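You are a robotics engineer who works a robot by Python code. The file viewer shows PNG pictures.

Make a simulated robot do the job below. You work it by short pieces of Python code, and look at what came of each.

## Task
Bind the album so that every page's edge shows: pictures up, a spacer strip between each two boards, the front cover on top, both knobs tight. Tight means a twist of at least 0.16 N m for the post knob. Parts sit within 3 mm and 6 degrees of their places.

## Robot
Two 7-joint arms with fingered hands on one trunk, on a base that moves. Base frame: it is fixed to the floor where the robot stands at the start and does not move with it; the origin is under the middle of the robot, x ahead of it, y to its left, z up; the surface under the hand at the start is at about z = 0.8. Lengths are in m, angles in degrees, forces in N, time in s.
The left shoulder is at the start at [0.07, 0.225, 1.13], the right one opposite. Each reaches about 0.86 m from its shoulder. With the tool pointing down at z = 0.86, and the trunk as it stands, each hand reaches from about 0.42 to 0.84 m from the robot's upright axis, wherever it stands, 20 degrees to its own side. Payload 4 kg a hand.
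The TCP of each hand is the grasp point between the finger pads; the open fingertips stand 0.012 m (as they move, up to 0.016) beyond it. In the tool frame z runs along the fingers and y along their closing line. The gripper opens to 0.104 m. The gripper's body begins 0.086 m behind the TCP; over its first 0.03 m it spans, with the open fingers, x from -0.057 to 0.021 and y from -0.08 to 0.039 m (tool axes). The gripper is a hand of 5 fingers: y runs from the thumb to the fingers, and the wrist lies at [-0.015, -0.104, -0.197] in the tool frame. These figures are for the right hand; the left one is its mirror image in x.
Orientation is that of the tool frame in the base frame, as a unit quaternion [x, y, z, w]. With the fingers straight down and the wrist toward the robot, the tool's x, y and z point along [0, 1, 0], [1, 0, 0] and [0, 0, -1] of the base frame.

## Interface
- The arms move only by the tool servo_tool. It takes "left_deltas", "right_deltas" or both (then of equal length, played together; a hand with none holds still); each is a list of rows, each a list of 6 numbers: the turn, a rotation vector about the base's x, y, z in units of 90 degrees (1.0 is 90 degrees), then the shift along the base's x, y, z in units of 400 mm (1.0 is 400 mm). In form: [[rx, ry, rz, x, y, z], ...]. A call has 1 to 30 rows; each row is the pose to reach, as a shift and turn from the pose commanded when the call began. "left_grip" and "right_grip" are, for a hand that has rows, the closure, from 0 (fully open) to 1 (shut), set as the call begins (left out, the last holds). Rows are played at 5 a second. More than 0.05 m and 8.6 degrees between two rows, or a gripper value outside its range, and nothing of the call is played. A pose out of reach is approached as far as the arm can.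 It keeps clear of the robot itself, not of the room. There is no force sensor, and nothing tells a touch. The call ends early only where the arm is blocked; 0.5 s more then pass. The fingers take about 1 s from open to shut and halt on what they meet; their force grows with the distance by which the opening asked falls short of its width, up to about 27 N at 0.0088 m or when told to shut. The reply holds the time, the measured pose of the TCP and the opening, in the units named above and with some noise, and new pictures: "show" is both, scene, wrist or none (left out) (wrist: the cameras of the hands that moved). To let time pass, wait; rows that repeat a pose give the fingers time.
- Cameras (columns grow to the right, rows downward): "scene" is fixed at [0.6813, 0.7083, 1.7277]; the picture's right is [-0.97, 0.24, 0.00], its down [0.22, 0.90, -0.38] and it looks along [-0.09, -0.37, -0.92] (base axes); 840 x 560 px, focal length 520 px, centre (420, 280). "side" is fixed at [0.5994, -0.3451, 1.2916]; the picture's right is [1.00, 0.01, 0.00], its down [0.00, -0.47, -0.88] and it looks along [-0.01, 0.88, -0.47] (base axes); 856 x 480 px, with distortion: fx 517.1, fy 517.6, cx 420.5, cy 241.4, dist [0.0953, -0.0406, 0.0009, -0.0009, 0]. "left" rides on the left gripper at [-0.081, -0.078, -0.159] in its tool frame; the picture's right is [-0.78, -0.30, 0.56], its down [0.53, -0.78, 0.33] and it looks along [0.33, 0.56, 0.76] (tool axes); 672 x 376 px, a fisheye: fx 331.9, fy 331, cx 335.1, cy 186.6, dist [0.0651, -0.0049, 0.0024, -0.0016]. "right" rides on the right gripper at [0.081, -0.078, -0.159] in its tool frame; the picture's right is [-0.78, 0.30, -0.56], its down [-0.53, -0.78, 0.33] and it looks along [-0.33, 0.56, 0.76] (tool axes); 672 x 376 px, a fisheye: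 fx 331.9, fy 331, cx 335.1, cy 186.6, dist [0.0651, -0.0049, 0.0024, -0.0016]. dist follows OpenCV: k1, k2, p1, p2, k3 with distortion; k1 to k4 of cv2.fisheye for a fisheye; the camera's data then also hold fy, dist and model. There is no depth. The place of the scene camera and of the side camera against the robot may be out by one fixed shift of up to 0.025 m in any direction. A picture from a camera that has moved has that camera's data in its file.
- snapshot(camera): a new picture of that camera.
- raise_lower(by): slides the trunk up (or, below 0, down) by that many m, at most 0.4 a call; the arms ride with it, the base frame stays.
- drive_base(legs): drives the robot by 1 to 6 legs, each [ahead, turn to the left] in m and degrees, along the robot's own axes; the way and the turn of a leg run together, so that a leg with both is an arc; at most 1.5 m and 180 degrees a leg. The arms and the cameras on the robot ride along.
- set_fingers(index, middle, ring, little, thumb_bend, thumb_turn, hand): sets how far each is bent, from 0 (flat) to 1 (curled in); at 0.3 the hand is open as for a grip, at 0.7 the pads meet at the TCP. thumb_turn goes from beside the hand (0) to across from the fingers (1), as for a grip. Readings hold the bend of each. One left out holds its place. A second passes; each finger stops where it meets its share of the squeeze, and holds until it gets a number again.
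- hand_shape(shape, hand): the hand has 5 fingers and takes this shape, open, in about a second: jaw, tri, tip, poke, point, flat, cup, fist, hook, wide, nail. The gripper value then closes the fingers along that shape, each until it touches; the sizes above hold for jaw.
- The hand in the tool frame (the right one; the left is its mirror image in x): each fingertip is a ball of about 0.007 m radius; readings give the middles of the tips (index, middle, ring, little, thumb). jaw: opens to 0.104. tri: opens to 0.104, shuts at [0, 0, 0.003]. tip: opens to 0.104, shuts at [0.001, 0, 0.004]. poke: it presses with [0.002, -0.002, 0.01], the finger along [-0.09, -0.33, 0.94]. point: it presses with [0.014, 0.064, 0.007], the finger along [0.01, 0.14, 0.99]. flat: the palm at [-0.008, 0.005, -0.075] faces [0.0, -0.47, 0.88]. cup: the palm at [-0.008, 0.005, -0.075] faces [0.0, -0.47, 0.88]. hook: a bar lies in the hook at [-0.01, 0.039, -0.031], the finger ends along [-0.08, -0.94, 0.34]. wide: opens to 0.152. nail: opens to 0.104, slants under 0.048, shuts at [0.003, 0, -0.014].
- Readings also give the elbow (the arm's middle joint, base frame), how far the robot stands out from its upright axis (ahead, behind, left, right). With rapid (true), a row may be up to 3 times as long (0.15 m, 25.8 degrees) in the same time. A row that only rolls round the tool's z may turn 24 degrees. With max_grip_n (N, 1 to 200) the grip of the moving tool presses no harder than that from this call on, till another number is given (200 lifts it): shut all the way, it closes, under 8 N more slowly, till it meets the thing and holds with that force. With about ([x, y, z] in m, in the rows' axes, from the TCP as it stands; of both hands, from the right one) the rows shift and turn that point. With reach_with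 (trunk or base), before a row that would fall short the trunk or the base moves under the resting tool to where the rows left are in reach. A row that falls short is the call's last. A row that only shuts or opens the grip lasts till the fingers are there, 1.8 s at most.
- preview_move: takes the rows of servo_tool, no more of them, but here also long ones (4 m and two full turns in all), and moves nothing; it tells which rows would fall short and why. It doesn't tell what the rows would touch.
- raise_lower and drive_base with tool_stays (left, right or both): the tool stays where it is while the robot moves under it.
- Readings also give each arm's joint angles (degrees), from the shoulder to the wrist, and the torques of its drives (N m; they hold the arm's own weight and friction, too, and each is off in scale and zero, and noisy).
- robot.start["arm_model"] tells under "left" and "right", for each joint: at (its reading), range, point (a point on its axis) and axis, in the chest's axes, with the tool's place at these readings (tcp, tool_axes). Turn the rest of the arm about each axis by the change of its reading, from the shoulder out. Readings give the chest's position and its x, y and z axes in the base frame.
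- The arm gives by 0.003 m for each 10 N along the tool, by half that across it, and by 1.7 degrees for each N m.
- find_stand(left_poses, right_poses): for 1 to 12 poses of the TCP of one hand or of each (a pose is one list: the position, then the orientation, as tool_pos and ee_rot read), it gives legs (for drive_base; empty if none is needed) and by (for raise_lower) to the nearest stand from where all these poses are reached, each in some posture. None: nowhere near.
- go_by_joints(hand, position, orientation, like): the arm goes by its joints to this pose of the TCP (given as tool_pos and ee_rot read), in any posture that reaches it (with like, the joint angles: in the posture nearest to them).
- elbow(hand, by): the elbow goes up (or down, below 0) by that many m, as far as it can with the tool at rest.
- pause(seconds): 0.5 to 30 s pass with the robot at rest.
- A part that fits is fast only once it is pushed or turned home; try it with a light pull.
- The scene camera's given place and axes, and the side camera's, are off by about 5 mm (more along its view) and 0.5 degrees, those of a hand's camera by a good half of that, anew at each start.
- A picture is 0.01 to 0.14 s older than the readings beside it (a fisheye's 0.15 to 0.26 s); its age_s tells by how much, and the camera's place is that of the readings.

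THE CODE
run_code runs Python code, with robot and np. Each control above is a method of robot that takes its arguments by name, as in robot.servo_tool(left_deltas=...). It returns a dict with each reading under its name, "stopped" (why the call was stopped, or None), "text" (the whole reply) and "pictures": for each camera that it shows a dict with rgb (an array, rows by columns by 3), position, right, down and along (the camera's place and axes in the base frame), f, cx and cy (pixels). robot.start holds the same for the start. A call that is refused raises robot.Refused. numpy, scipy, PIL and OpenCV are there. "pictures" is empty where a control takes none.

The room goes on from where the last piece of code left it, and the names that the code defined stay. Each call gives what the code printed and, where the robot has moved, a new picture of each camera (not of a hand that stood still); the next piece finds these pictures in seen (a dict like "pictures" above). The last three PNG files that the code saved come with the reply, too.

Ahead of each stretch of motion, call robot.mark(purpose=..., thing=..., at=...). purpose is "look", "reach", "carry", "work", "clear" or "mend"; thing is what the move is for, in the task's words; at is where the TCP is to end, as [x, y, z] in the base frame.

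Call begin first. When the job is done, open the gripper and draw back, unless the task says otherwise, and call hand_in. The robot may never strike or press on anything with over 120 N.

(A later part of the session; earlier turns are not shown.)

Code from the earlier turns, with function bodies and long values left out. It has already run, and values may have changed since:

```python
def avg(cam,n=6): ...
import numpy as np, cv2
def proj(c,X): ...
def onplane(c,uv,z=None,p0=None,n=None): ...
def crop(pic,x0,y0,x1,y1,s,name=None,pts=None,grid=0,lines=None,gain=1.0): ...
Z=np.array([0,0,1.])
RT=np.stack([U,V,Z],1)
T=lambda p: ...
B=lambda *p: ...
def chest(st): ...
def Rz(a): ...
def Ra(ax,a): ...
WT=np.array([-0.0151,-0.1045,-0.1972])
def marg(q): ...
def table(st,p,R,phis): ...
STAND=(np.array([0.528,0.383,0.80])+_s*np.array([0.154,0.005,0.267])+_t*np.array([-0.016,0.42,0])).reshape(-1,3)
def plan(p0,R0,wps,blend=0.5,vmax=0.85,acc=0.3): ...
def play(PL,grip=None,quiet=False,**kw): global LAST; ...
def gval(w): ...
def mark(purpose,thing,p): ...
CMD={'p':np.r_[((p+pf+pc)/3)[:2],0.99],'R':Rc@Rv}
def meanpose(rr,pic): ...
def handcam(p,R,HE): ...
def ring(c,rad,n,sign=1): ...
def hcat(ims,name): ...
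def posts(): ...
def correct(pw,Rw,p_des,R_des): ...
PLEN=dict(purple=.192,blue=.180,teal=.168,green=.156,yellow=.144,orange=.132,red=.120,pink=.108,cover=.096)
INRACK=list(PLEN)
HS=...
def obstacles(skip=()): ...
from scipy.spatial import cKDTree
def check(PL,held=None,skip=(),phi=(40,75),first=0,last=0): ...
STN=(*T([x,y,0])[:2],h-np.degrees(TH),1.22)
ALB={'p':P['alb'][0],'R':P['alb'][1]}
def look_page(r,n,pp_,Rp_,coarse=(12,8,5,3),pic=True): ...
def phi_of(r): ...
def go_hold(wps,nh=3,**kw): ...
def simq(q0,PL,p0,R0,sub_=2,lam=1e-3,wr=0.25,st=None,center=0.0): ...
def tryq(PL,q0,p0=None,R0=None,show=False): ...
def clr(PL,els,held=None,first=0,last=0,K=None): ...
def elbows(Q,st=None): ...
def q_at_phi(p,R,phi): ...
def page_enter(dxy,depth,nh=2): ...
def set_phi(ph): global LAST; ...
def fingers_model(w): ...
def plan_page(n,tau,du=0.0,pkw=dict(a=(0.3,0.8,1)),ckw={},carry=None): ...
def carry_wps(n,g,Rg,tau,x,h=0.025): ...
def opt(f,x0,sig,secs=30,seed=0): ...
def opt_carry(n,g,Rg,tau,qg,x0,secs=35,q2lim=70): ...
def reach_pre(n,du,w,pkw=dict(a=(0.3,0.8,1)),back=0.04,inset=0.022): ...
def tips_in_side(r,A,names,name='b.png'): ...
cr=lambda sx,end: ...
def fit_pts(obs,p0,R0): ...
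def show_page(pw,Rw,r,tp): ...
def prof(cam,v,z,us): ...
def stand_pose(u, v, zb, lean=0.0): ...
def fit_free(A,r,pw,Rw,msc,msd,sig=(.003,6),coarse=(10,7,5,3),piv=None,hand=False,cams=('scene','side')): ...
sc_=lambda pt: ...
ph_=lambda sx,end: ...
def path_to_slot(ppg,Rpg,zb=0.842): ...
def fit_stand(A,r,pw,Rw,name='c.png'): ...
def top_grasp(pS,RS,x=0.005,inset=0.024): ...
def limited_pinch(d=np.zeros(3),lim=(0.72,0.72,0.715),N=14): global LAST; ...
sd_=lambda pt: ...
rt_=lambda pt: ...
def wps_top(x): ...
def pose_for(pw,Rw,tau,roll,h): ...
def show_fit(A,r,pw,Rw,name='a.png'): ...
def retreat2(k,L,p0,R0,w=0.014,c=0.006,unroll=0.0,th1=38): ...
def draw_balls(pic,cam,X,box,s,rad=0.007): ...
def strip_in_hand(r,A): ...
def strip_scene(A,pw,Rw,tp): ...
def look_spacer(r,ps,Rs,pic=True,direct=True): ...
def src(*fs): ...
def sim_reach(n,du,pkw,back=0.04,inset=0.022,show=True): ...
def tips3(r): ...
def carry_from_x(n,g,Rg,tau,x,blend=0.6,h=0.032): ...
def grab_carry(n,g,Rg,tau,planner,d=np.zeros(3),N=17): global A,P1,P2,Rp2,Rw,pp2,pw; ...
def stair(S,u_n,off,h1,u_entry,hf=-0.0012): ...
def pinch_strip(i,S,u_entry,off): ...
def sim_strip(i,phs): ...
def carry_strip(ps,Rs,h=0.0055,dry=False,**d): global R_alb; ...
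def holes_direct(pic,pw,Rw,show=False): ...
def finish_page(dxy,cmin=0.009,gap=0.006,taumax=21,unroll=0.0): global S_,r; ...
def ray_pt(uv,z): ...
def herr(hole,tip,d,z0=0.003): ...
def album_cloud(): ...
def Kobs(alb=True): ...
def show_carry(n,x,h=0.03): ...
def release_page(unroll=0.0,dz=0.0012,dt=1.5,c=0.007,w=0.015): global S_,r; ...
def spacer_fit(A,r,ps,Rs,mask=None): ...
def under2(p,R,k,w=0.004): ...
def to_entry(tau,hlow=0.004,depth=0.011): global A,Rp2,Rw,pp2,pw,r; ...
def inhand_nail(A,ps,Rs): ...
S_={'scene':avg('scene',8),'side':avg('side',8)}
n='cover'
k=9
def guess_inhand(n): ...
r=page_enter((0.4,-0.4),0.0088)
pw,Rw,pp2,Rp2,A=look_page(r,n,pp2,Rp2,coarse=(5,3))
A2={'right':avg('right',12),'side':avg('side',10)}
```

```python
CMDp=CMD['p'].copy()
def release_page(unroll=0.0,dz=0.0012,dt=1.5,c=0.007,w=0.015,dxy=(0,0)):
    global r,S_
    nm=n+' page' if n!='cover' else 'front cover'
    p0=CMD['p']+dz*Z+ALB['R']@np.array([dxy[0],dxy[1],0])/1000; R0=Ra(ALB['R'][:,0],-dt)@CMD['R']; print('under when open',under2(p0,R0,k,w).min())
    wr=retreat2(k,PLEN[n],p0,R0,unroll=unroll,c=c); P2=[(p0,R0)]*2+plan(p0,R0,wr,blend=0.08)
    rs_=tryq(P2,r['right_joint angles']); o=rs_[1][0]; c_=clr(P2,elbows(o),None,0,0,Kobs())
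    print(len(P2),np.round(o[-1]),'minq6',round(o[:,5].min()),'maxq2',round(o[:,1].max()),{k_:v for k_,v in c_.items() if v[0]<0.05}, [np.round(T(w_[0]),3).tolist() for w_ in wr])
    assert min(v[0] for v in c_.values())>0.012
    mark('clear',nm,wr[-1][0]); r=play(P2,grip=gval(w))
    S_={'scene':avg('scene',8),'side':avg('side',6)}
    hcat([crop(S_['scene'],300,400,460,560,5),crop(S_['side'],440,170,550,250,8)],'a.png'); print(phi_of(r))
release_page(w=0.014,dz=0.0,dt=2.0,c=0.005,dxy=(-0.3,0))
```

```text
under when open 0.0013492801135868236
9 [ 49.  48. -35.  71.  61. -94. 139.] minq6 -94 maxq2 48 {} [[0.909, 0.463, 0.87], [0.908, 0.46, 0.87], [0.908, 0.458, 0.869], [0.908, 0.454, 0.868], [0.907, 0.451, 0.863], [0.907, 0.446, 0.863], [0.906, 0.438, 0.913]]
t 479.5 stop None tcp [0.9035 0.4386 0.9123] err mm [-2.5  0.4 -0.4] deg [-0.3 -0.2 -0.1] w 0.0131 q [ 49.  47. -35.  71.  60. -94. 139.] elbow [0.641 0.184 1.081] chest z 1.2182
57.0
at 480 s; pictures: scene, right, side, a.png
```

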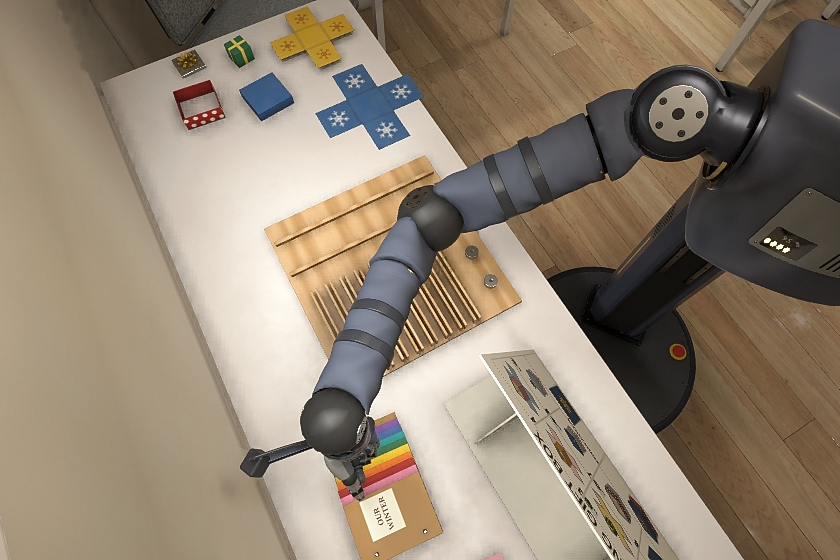

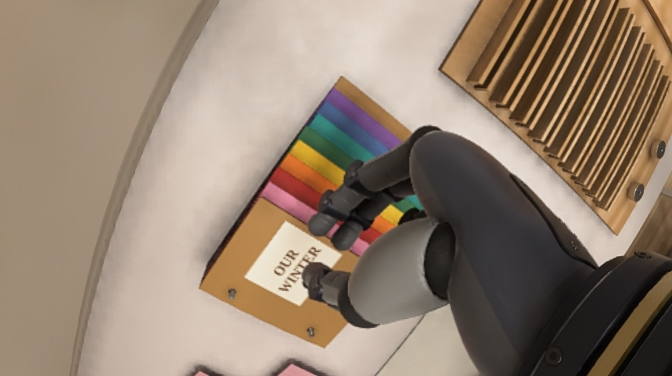

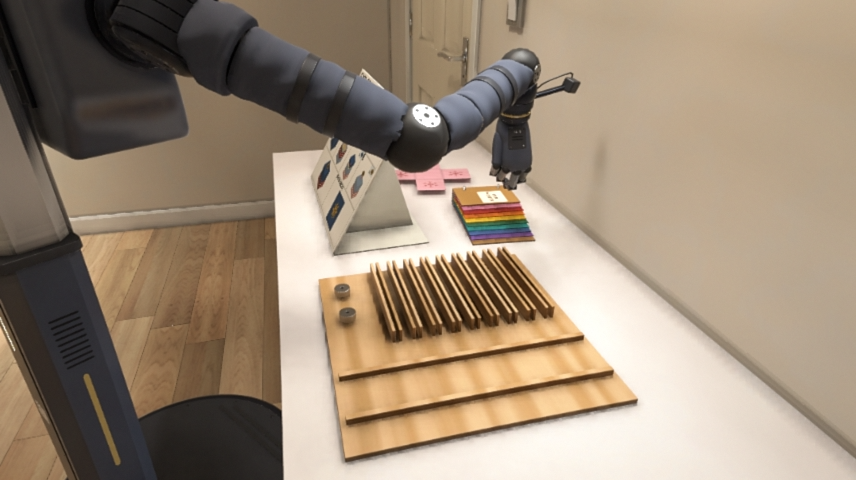

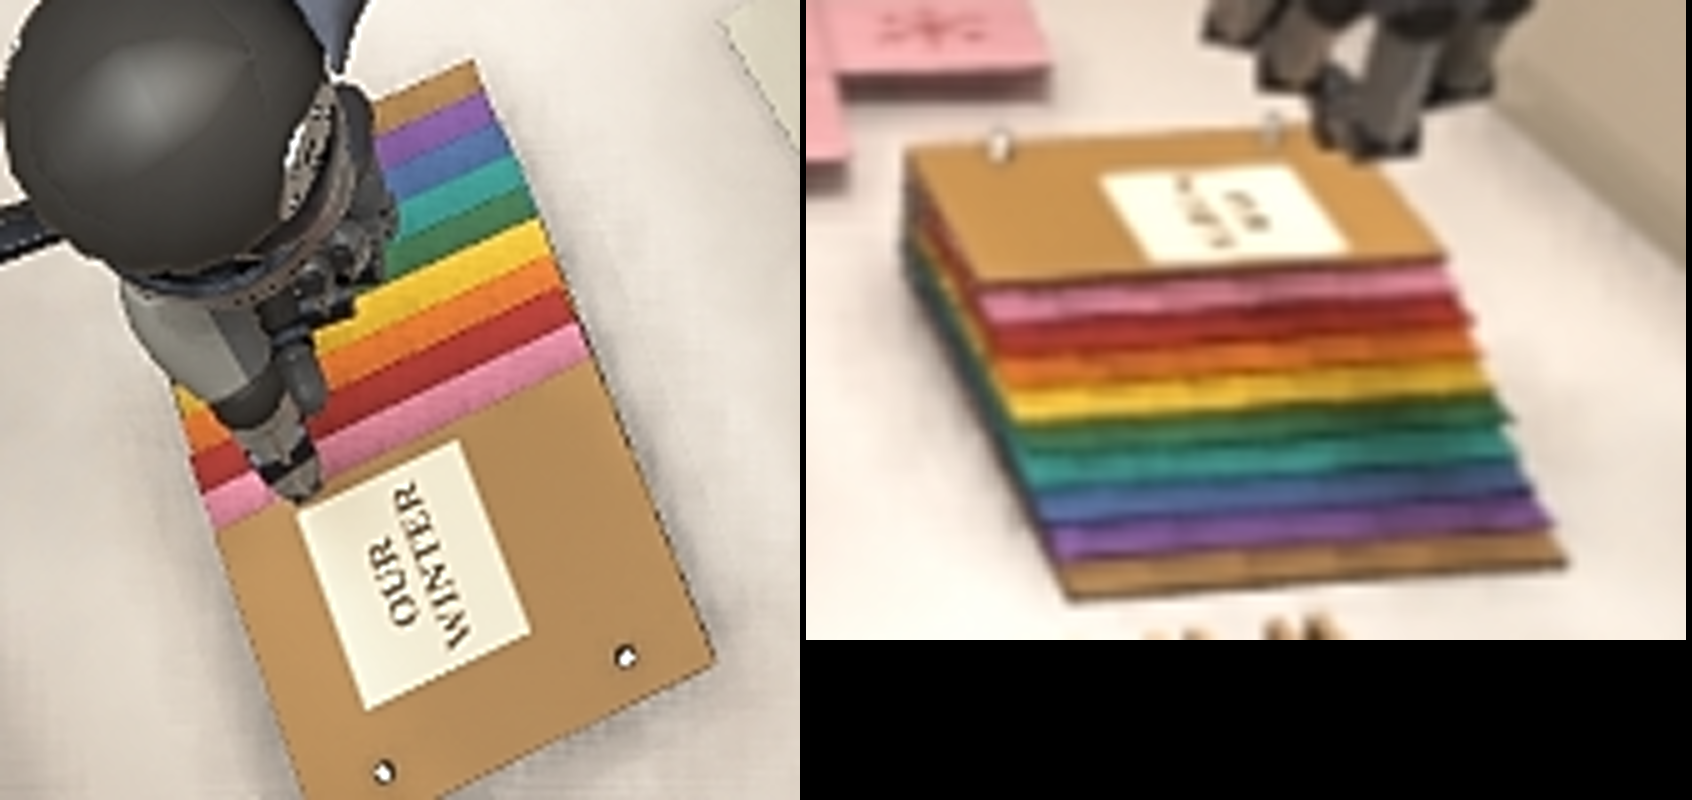

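```python
src(table,check,obstacles,q_at_phi,phi_of,elbows,simq)
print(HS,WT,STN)
A={c:avg(c,12) for c in ['scene','side','right']}
hcat([crop(A['scene'],455,238,505,295,12),crop(A['side'],325,275,370,330,13),crop(A['right'],615,130,672,210,8)],'a.png')
hcat([crop(A['right'],210,270,340,350,9),crop(A['side'],450,175,515,205,10)],'b.png')
```

```text
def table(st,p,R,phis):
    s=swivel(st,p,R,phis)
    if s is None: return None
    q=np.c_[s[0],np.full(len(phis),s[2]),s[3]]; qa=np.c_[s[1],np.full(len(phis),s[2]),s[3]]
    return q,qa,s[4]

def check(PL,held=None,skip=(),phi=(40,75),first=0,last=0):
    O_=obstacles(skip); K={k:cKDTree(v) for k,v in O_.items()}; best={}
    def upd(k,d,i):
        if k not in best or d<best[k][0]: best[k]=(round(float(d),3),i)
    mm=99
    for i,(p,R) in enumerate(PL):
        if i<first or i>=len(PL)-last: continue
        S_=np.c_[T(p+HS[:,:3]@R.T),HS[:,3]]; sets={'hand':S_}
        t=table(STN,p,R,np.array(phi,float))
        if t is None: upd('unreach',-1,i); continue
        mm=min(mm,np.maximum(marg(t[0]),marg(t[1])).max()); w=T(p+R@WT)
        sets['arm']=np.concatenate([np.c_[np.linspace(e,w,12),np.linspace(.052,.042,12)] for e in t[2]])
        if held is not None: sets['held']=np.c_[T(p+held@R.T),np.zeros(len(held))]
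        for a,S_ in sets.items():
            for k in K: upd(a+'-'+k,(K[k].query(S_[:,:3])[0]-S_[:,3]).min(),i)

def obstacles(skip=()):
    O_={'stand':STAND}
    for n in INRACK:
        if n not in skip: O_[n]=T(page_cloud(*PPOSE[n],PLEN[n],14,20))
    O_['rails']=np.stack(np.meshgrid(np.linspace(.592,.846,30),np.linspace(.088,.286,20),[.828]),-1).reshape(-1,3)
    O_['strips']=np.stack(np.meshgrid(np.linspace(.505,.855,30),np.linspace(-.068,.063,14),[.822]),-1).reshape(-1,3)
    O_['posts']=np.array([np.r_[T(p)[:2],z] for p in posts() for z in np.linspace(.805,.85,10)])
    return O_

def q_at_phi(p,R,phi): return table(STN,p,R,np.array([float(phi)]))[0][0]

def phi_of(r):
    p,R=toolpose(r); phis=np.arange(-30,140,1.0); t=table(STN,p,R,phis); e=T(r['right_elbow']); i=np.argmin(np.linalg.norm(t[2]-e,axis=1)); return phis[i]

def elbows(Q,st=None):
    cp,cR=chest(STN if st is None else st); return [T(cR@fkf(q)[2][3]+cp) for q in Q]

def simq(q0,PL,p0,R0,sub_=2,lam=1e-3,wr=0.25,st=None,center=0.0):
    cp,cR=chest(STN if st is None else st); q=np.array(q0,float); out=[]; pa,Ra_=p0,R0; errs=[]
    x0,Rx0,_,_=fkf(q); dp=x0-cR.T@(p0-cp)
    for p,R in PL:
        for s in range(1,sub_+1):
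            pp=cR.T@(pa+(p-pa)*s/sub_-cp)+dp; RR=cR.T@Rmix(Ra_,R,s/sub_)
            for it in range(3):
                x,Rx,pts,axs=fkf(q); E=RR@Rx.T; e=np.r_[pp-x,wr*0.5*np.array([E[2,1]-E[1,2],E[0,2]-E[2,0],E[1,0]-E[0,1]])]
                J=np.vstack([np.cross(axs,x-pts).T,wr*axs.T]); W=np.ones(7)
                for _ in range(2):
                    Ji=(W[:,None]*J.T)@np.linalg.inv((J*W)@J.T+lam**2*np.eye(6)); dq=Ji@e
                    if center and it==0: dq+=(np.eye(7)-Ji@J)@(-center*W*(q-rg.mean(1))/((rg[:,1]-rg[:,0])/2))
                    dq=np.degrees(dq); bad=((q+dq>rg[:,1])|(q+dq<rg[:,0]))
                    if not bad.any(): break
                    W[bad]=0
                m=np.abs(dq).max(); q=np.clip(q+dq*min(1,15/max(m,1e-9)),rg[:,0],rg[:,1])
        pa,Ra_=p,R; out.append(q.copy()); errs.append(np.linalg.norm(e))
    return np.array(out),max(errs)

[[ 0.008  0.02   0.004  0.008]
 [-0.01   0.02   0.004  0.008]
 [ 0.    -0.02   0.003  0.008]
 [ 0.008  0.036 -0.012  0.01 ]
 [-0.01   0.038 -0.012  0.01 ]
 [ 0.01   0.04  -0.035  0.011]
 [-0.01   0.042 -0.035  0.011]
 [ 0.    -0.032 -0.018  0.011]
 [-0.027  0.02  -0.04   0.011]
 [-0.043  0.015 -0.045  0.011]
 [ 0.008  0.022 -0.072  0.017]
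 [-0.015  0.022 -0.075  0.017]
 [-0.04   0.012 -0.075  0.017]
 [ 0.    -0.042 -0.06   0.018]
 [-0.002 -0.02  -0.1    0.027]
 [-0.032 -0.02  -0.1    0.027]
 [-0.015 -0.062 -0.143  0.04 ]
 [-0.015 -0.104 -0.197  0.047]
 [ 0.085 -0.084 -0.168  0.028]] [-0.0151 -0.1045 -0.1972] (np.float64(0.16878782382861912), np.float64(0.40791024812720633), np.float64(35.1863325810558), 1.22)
at 480 s; pictures: a.png, b.png
```

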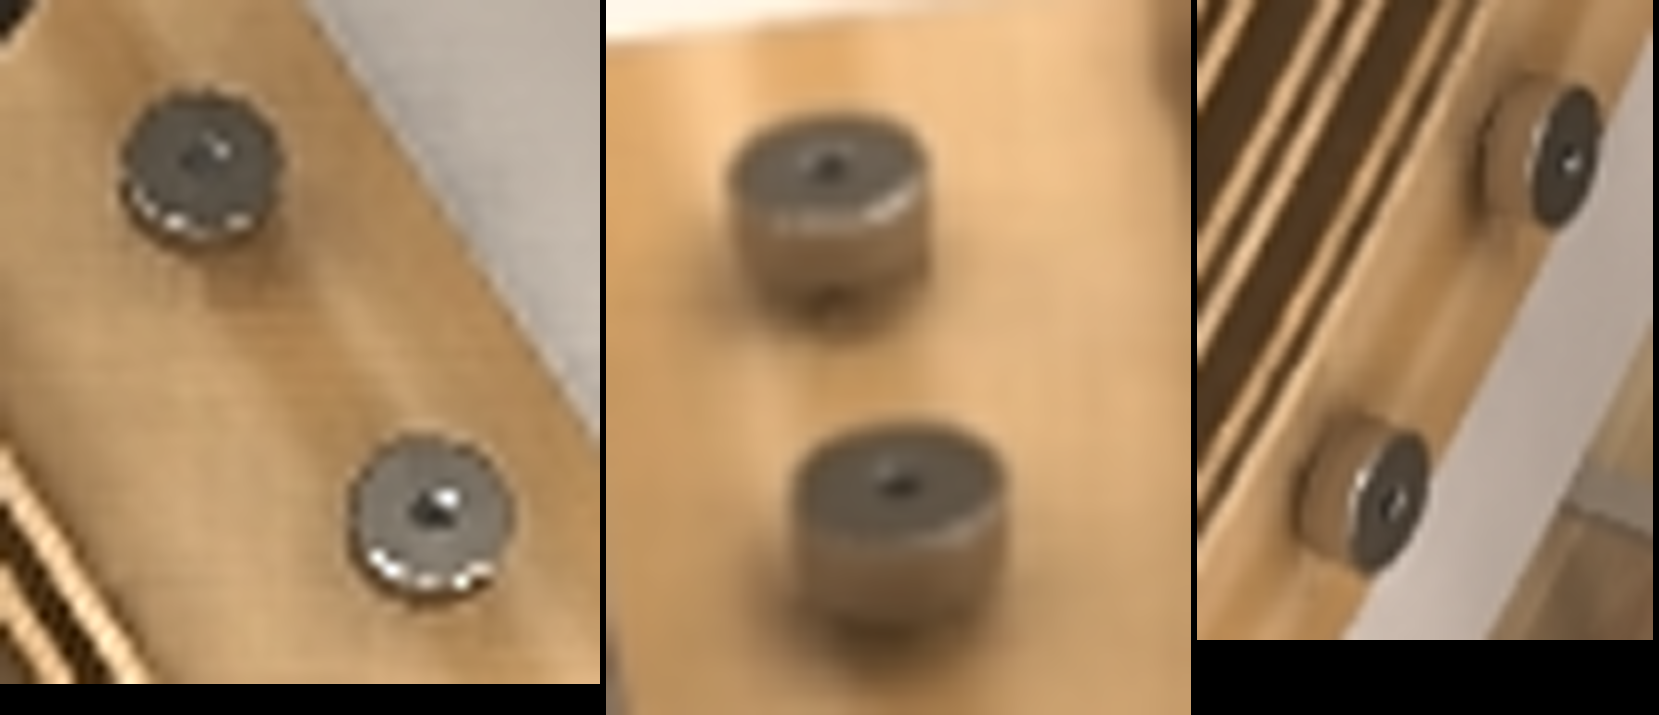

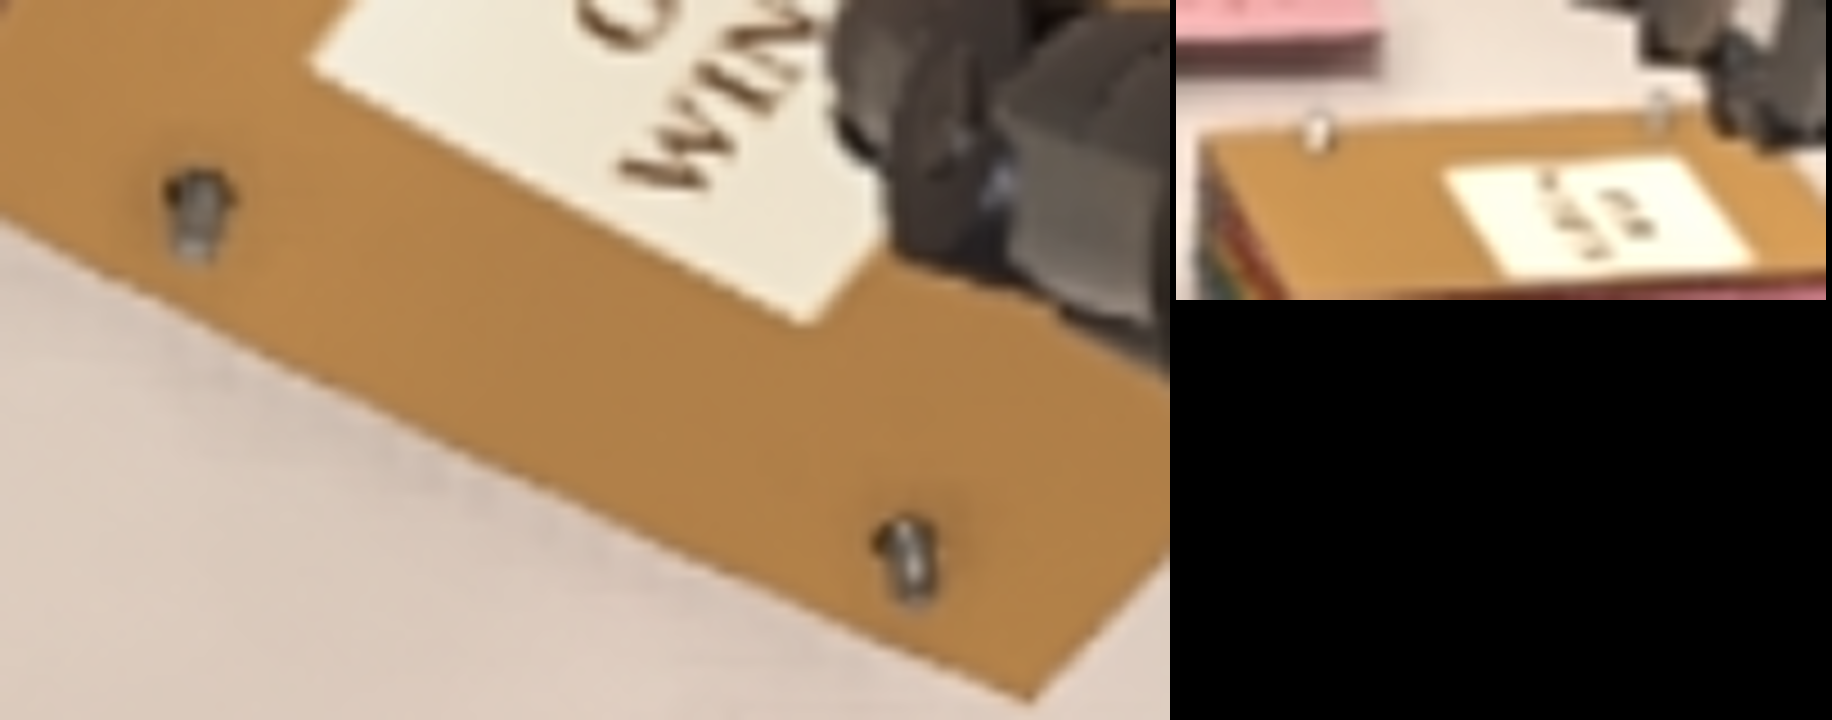

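```python
k=10; INRACK[:]=[]
def Rhead(psi): return Rz(psi-90)@RT@np.diag([-1.,1,-1])
Kst=cKDTree(STAND); print(STAND.min(0),STAND.max(0))
def arm_clear(st,p,R,phis):
    t=table(st,p,R,phis)
    if t is None: return None
    S_=np.c_[T(p+HS[:,:3]@R.T),HS[:,3]]; dh=min((Kst.query(S_[:,:3])[0]-S_[:,3]).min(),(1.065-S_[:,0]-S_[:,3]).min()); w=T(p+R@WT)
    cp,cR=chest(st); sh=T(cp+cR@np.array([0.07,-0.225,0])); out=[]
    for e in t[2]:
        A_=np.r_[np.c_[np.linspace(e,w,12),np.linspace(.052,.042,12)],np.c_[np.linspace(sh,e,8),np.full(8,0.06)]]; out.append(min(dh,(Kst.query(A_[:,:3])[0]-A_[:,3]).min()))
    return t[0],np.array(out),dh
phis=np.array([20,35,50,65,80,95.])
for j in (0,1):
    p=np.r_[posts()[j][:2],0.857]; print('post',j,T(p))
    for psi in range(-10,150,10):
        a=arm_clear(STN,p,Rhead(psi),phis)
        if a is None: print(psi,'unreach'); continue
        print(psi,'hand',round(a[2]*1000),'q4',round(a[0][0,3]),'clear',np.round(a[1]*1000).astype(int).tolist(),'marg',np.round(marg(a[0])).astype(int).tolist(),'q@50',np.round(a[0][2]).astype(int).tolist())
```

```text
[0.512 0.383 0.8  ] [0.682 0.808 1.067]
post 0 [0.8481 0.5433 0.857 ]
-10 hand 21 q4 83 clear [-40, -41, -36, -36, -26, -2] marg [24, 23, 24, 27, 32, 38] q@50 [43, 29, -43, 83, 11, -91, 75]
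0 hand 22 q4 85 clear [-40, -42, -33, -26, -20, -2] marg [28, 28, 30, 33, 38, 44] q@50 [41, 31, -41, 85, 13, -85, 65]
10 hand 25 q4 87 clear [-40, -35, -27, -24, -17, -1] marg [32, 33, 35, 39, 44, 51] q@50 [39, 33, -39, 87, 17, -80, 56]
20 hand 32 q4 88 clear [-42, -28, -19, -13, -8, 3] marg [36, 38, 41, 45, 51, 52] q@50 [37, 34, -36, 88, 22, -74, 45]
30 hand 41 q4 87 clear [-32, -20, -9, -6, 0, 10] marg [38, 41, 46, 51, 57, 53] q@50 [36, 36, -34, 87, 28, -69, 33]
40 hand 39 q4 86 clear [-23, -9, 0, 4, 11, 19] marg [39, 44, 49, 56, 58, 54] q@50 [36, 37, -33, 86, 35, -66, 20]
50 hand 39 q4 84 clear [-13, 1, 11, 16, 23, 31] marg [40, 45, 52, 59, 60, 55] q@50 [36, 37, -31, 84, 43, -63, 6]
60 hand 41 q4 80 clear [-5, 11, 22, 28, 35, 41] marg [39, 45, 52, 61, 64, 56] q@50 [37, 37, -31, 80, 52, -63, -8]
70 hand 46 q4 76 clear [2, 20, 29, 38, 46, 46] marg [37, 43, 51, 60, 68, 57] q@50 [39, 37, -31, 76, 61, -64, -22]
80 hand 55 q4 71 clear [6, 24, 36, 44, 53, 55] marg [34, 41, 49, 57, 66, 57] q@50 [42, 37, -32, 71, 68, -66, -36]
90 hand 66 q4 65 clear [7, 26, 37, 47, 57, 66] marg [30, 37, 45, 53, 61, 50] q@50 [45, 36, -33, 65, 75, -70, -50]
100 hand 80 q4 58 clear [4, 22, 35, 47, 57, 66] marg [27, 33, 40, 48, 55, 43] q@50 [49, 34, -35, 58, 80, -75, -62]
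110 hand 96 q4 50 clear [-2, 14, 28, 40, 51, 60] marg [23, 29, 35, 42, 48, 39] q@50 [53, 32, -37, 50, 83, -80, -74]
120 hand 105 q4 41 clear [-13, 2, 15, 27, 39, 49] marg [20, 24, 30, 35, 39, 36] q@50 [58, 29, -40, 41, 84, -85, -87]
130 hand 92 q4 28 clear [-27, -14, -2, 10, 20, 29] marg [17, 21, 24, 26, 26, 26] q@50 [64, 24, -42, 28, 84, -91, -100]
140 unreach
post 1 [0.9277 0.535  0.857 ]
-10 hand 85 q4 63 clear [-42, -34, -20, -14, 2, 20] marg [35, 35, 36, 38, 42, 48] q@50 [51, 27, -42, 63, 14, -79, 67]
0 hand 84 q4 66 clear [-43, -23, -12, -4, 10, 26] marg [38, 39, 41, 44, 48, 53] q@50 [49, 29, -41, 66, 17, -74, 57]
10 hand 83 q4 68 clear [-30, -14, -1, 7, 18, 31] marg [39, 43, 46, 49, 54, 54] q@50 [47, 31, -39, 68, 21, -69, 46]
20 hand 83 q4 68 clear [-21, -4, 8, 16, 27, 39] marg [40, 47, 50, 55, 60, 55] q@50 [46, 32, -37, 68, 27, -65, 35]
30 hand 85 q4 67 clear [-12, 6, 17, 27, 37, 48] marg [42, 49, 54, 59, 65, 55] q@50 [46, 33, -36, 67, 35, -61, 21]
40 hand 85 q4 65 clear [-3, 15, 26, 36, 47, 56] marg [43, 50, 56, 63, 63, 56] q@50 [46, 34, -35, 65, 43, -59, 7]
50 hand 82 q4 61 clear [4, 21, 35, 45, 55, 64] marg [44, 51, 57, 59, 59, 57] q@50 [48, 34, -35, 61, 52, -58, -8]
60 hand 80 q4 56 clear [7, 26, 38, 50, 61, 69] marg [44, 51, 54, 54, 54, 54] q@50 [50, 34, -35, 56, 62, -58, -24]
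70 hand 79 q4 49 clear [8, 25, 39, 51, 61, 70] marg [43, 47, 47, 47, 47, 47] q@50 [53, 33, -36, 49, 70, -61, -40]
80 hand 79 q4 40 clear [5, 20, 33, 45, 55, 64] marg [38, 38, 38, 38, 38, 38] q@50 [58, 31, -38, 40, 77, -65, -55]
90 hand 75 q4 26 clear [-2, 9, 20, 29, 38, 45] marg [24, 24, 24, 24, 24, 24] q@50 [64, 27, -41, 26, 83, -69, -72]
100 unreach
110 unreach
120 unreach
130 unreach
140 unreach
at 480 s; pictures: none, as the robot has not moved
```

```python
print(T(np.array(r['left_tool_pos'])) if 'left_tool_pos' in r else [k_ for k_ in r.keys()])
print({k_:r[k_] for k_ in r if 'stand' in k_ or 'out' in k_ or 'chest' in k_ or k_=='left_elbow'})
import time
psis=np.arange(-20,171,10); phis=np.array([35,50,65,80.])
def stroke_range(st,j,cmin=0.03):
    p=np.r_[posts()[j][:2],0.857]; ok=np.zeros((len(psis),len(phis)),bool)
    for i,psi in enumerate(psis):
        a=arm_clear(st,p,Rhead(psi),phis)
        if a is None: continue
        q=a[0]; ok[i]=(a[1]>cmin)&(marg(q)>12)&(q[:,3]>32)&(q[:,1]<72)
    best=(0,0,0,0)
    for jj in range(len(phis)):
        s=None
        for i in range(len(psis)+1):
            if i<len(psis) and ok[i,jj]: s=i if s is None else s
            elif s is not None:
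                if psis[i-1]-psis[s]>best[0]: best=(int(psis[i-1]-psis[s]),int(psis[i-1]),int(psis[s]),int(phis[jj]))
                s=None
    return best
t0=time.time(); res=[]
for v in (0.2,0.27,0.34,0.408):
  for h in (35,55,75,95):
    for z in (1.15,1.22,1.3):
        st=(0.17,v,h,z); a,b=stroke_range(st,0),stroke_range(st,1); res.append((min(a[0],b[0]),a[0]+b[0],st,a,b))
res.sort(reverse=True); print(time.time()-t0)
for x in res[:16]: print(x)
print([x for x in res if x[2][1]==0.408 and x[2][2]==35])
```

```text
[0.2055 0.8984 1.1395]
{'left_elbow': [-0.3865, 0.7006, 1.3204], "right joints allow a turn about the tool's z of": [60.0, -210.0], 'stands out': [0.64, 0.27, 0.583, 0.536], 'chest position': [0.0503, 0.4392, 1.2182], 'chest axes': [[0.6315, 0.7754, -0.0003], [-0.7754, 0.6315, -0.0001], [0.0001, 0.0003, 1.0]]}
3.540315628051758
(110, 230, (0.17, 0.2, 75, 1.15), (110, 150, 40, 65), (120, 110, -10, 50))
(100, 230, (0.17, 0.27, 75, 1.15), (100, 150, 50, 65), (130, 110, -20, 65))
(100, 220, (0.17, 0.34, 55, 1.15), (100, 150, 50, 65), (120, 110, -10, 80))
(100, 220, (0.17, 0.27, 75, 1.22), (100, 150, 50, 80), (120, 110, -10, 80))
(100, 210, (0.17, 0.2, 75, 1.22), (100, 140, 40, 80), (110, 100, -10, 80))
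(100, 200, (0.17, 0.34, 55, 1.22), (100, 150, 50, 80), (100, 100, 0, 80))
(100, 200, (0.17, 0.27, 55, 1.15), (100, 140, 40, 65), (100, 100, 0, 50))
(90, 190, (0.17, 0.34, 75, 1.22), (90, 150, 60, 80), (100, 110, 10, 80))
(90, 190, (0.17, 0.27, 75, 1.3), (90, 140, 50, 80), (100, 90, -10, 80))
(90, 190, (0.17, 0.2, 95, 1.15), (90, 140, 50, 50), (100, 110, 10, 50))
(90, 180, (0.17, 0.408, 55, 1.22), (90, 150, 60, 80), (90, 110, 20, 80))
(90, 180, (0.17, 0.2, 95, 1.22), (90, 140, 50, 80), (90, 100, 10, 80))
(80, 190, (0.17, 0.34, 75, 1.15), (80, 140, 60, 65), (110, 110, 0, 65))
(80, 180, (0.17, 0.408, 55, 1.15), (80, 140, 60, 65), (100, 110, 10, 65))
(80, 180, (0.17, 0.34, 75, 1.3), (100, 160, 60, 80), (80, 100, 20, 80))
(80, 170, (0.17, 0.34, 55, 1.3), (80, 130, 50, 80), (90, 90, 0, 80))
[(70, 140, (0.17, 0.408, 35, 1.15), (70, 130, 60, 80), (70, 90, 20, 80)), (50, 110, (0.17, 0.408, 35, 1.22), (60, 120, 60, 80), (50, 80, 30, 80)), (40, 90, (0.17, 0.408, 35, 1.3), (50, 110, 60, 80), (40, 70, 30, 80))]
at 480 s; pictures: none, as the robot has not moved
```

```python
for f in [T,B,Rhead,plan,play,go_hold,tryq,simq,elbows,clr,Kobs,arm_clear,stroke_range,set_phi,phi_of,q_at_phi,correct,mark,gval,posts,tips3,meanpose,handcam,avg,proj,onplane,ring]:
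    try: src(f)
    except Exception as e: print(f,e)
```

```text
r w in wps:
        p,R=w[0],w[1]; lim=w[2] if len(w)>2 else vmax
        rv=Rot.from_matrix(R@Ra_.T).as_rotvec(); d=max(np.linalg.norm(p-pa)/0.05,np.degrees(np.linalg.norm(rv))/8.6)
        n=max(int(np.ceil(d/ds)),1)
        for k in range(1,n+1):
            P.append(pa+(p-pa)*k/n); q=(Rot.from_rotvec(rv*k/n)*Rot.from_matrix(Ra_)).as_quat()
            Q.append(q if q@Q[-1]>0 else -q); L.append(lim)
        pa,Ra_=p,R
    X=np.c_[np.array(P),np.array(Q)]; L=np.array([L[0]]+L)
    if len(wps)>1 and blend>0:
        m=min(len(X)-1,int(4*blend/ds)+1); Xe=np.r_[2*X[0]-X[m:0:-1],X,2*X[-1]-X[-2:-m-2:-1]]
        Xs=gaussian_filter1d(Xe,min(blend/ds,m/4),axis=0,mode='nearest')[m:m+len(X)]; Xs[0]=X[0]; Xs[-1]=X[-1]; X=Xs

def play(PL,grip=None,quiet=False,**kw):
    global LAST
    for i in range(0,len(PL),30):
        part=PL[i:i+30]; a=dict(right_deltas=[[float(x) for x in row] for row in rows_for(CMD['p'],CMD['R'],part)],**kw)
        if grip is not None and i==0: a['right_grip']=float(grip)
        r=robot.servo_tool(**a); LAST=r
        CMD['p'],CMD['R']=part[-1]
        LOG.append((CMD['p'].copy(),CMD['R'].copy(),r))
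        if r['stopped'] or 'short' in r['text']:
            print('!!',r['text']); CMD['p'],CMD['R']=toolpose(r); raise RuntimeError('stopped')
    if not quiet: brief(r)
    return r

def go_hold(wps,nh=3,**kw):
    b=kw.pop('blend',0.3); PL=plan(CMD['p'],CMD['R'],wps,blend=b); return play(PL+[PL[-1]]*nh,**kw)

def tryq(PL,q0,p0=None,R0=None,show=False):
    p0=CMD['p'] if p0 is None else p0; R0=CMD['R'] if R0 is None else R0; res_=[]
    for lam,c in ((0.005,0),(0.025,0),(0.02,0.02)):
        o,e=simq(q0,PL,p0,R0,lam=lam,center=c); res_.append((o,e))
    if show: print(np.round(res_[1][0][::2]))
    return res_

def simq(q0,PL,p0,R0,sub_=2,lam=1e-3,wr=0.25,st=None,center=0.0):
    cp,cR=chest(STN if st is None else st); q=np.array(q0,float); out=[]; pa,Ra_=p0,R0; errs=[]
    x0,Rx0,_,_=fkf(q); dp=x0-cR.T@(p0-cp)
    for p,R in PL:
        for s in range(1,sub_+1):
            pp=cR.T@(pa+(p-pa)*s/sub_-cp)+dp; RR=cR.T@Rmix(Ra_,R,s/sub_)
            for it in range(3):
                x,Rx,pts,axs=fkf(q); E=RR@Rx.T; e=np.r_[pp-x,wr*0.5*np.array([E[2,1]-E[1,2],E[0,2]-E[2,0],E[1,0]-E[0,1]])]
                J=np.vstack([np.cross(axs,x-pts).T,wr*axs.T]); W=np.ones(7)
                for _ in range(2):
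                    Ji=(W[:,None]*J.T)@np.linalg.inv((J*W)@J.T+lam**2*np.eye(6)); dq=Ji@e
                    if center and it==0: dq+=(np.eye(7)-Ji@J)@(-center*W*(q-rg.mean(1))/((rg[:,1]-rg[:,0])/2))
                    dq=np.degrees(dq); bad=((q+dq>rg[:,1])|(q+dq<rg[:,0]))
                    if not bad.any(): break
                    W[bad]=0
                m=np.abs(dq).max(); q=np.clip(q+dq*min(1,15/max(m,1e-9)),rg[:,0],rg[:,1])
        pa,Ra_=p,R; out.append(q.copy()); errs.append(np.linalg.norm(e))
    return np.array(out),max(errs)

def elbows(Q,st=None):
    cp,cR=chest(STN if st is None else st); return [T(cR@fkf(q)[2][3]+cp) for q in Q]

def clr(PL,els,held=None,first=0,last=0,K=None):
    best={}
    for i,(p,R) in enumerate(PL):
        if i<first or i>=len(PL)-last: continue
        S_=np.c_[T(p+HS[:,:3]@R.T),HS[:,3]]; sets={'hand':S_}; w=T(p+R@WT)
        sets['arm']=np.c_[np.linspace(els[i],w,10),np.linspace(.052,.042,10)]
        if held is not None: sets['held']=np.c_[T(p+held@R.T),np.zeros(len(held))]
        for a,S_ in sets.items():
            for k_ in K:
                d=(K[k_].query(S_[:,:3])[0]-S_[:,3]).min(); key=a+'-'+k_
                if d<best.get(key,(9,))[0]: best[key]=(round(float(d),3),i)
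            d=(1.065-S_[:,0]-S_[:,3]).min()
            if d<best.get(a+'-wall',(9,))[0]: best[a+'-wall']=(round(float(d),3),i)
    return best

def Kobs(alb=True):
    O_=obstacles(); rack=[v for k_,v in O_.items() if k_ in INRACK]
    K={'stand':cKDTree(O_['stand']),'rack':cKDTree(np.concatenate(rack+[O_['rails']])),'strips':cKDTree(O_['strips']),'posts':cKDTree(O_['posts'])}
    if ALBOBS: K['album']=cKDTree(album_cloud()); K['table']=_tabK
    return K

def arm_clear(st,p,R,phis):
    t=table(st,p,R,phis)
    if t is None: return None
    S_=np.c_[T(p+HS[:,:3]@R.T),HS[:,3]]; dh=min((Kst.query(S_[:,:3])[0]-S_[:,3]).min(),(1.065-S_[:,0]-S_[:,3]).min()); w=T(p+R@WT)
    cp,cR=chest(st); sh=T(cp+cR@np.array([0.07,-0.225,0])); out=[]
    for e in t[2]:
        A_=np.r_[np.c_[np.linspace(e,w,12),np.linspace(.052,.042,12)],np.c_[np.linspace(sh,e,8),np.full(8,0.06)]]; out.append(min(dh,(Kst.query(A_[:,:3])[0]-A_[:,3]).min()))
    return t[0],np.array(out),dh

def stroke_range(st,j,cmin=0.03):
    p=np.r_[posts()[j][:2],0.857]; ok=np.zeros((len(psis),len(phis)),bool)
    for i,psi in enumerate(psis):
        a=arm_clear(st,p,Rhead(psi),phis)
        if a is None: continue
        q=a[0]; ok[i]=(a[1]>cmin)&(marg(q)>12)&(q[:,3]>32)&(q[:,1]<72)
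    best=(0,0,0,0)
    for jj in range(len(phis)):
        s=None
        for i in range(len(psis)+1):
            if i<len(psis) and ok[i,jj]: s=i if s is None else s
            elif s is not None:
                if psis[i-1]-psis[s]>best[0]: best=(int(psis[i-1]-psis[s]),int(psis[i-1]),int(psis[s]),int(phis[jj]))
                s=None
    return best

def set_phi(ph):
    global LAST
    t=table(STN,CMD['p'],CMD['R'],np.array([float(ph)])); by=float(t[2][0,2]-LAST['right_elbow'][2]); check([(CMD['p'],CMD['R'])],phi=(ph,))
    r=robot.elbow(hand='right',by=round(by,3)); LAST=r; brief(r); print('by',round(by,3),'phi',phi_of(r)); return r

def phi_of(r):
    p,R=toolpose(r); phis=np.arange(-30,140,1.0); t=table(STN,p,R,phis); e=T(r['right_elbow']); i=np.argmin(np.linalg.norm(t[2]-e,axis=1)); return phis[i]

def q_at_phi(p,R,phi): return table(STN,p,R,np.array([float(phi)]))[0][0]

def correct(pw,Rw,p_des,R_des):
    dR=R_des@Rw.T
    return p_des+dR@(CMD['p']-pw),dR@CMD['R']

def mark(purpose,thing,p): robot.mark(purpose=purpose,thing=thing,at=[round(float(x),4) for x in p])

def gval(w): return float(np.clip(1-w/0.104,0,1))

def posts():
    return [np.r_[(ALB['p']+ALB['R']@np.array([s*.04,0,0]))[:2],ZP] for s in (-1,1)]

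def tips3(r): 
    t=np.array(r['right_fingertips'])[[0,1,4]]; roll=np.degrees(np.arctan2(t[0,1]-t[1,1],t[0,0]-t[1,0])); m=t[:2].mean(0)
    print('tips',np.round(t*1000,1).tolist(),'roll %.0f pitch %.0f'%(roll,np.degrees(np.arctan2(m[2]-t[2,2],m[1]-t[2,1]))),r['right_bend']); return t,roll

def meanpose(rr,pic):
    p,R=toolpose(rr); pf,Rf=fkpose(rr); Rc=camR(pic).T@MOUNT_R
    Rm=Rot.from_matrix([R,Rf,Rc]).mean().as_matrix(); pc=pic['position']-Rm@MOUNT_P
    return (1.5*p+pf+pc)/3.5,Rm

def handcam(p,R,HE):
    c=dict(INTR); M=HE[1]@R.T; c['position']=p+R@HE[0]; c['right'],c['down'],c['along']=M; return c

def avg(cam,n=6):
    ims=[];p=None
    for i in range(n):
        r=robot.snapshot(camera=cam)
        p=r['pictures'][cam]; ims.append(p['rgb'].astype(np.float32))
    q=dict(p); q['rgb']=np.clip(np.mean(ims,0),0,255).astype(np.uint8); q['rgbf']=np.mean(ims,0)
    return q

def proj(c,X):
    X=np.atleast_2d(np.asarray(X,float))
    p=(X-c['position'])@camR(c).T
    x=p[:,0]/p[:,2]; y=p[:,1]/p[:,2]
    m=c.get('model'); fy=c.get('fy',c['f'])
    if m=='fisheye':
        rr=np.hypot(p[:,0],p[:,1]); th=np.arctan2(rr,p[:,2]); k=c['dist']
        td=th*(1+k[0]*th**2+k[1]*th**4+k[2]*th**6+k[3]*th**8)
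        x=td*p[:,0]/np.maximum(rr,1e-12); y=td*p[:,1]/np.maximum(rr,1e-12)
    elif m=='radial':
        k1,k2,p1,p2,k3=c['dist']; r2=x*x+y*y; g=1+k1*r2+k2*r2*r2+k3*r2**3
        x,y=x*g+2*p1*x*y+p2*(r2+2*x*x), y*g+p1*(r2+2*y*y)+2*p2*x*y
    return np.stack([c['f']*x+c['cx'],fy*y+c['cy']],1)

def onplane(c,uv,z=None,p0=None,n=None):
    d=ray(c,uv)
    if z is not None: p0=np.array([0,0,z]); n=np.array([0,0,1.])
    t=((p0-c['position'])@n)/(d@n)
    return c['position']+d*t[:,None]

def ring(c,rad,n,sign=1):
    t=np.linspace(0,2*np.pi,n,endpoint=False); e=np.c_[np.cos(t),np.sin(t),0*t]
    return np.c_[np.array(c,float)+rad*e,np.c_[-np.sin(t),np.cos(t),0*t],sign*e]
at 480 s; pictures: none, as the robot has not moved
```

```python
from PIL import Image
sc=avg('scene',6); sd=avg('side',6)
print(type(sc), sc.keys() if isinstance(sc,dict) else None)
Image.fromarray(np.clip(sc['rgb'],0,255).astype(np.uint8)).resize((1680,1120),Image.LANCZOS).save('sc.png')
Image.fromarray(np.clip(sd['rgb'],0,255).astype(np.uint8)).resize((1712,960),Image.LANCZOS).save('sd.png')
```

```text
<class 'dict'> dict_keys(['position', 'right', 'down', 'along', 'f', 'cx', 'cy', 'age_s', 'rgb', 'rgbf'])
at 480 s; pictures: sc.png, sd.png
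```

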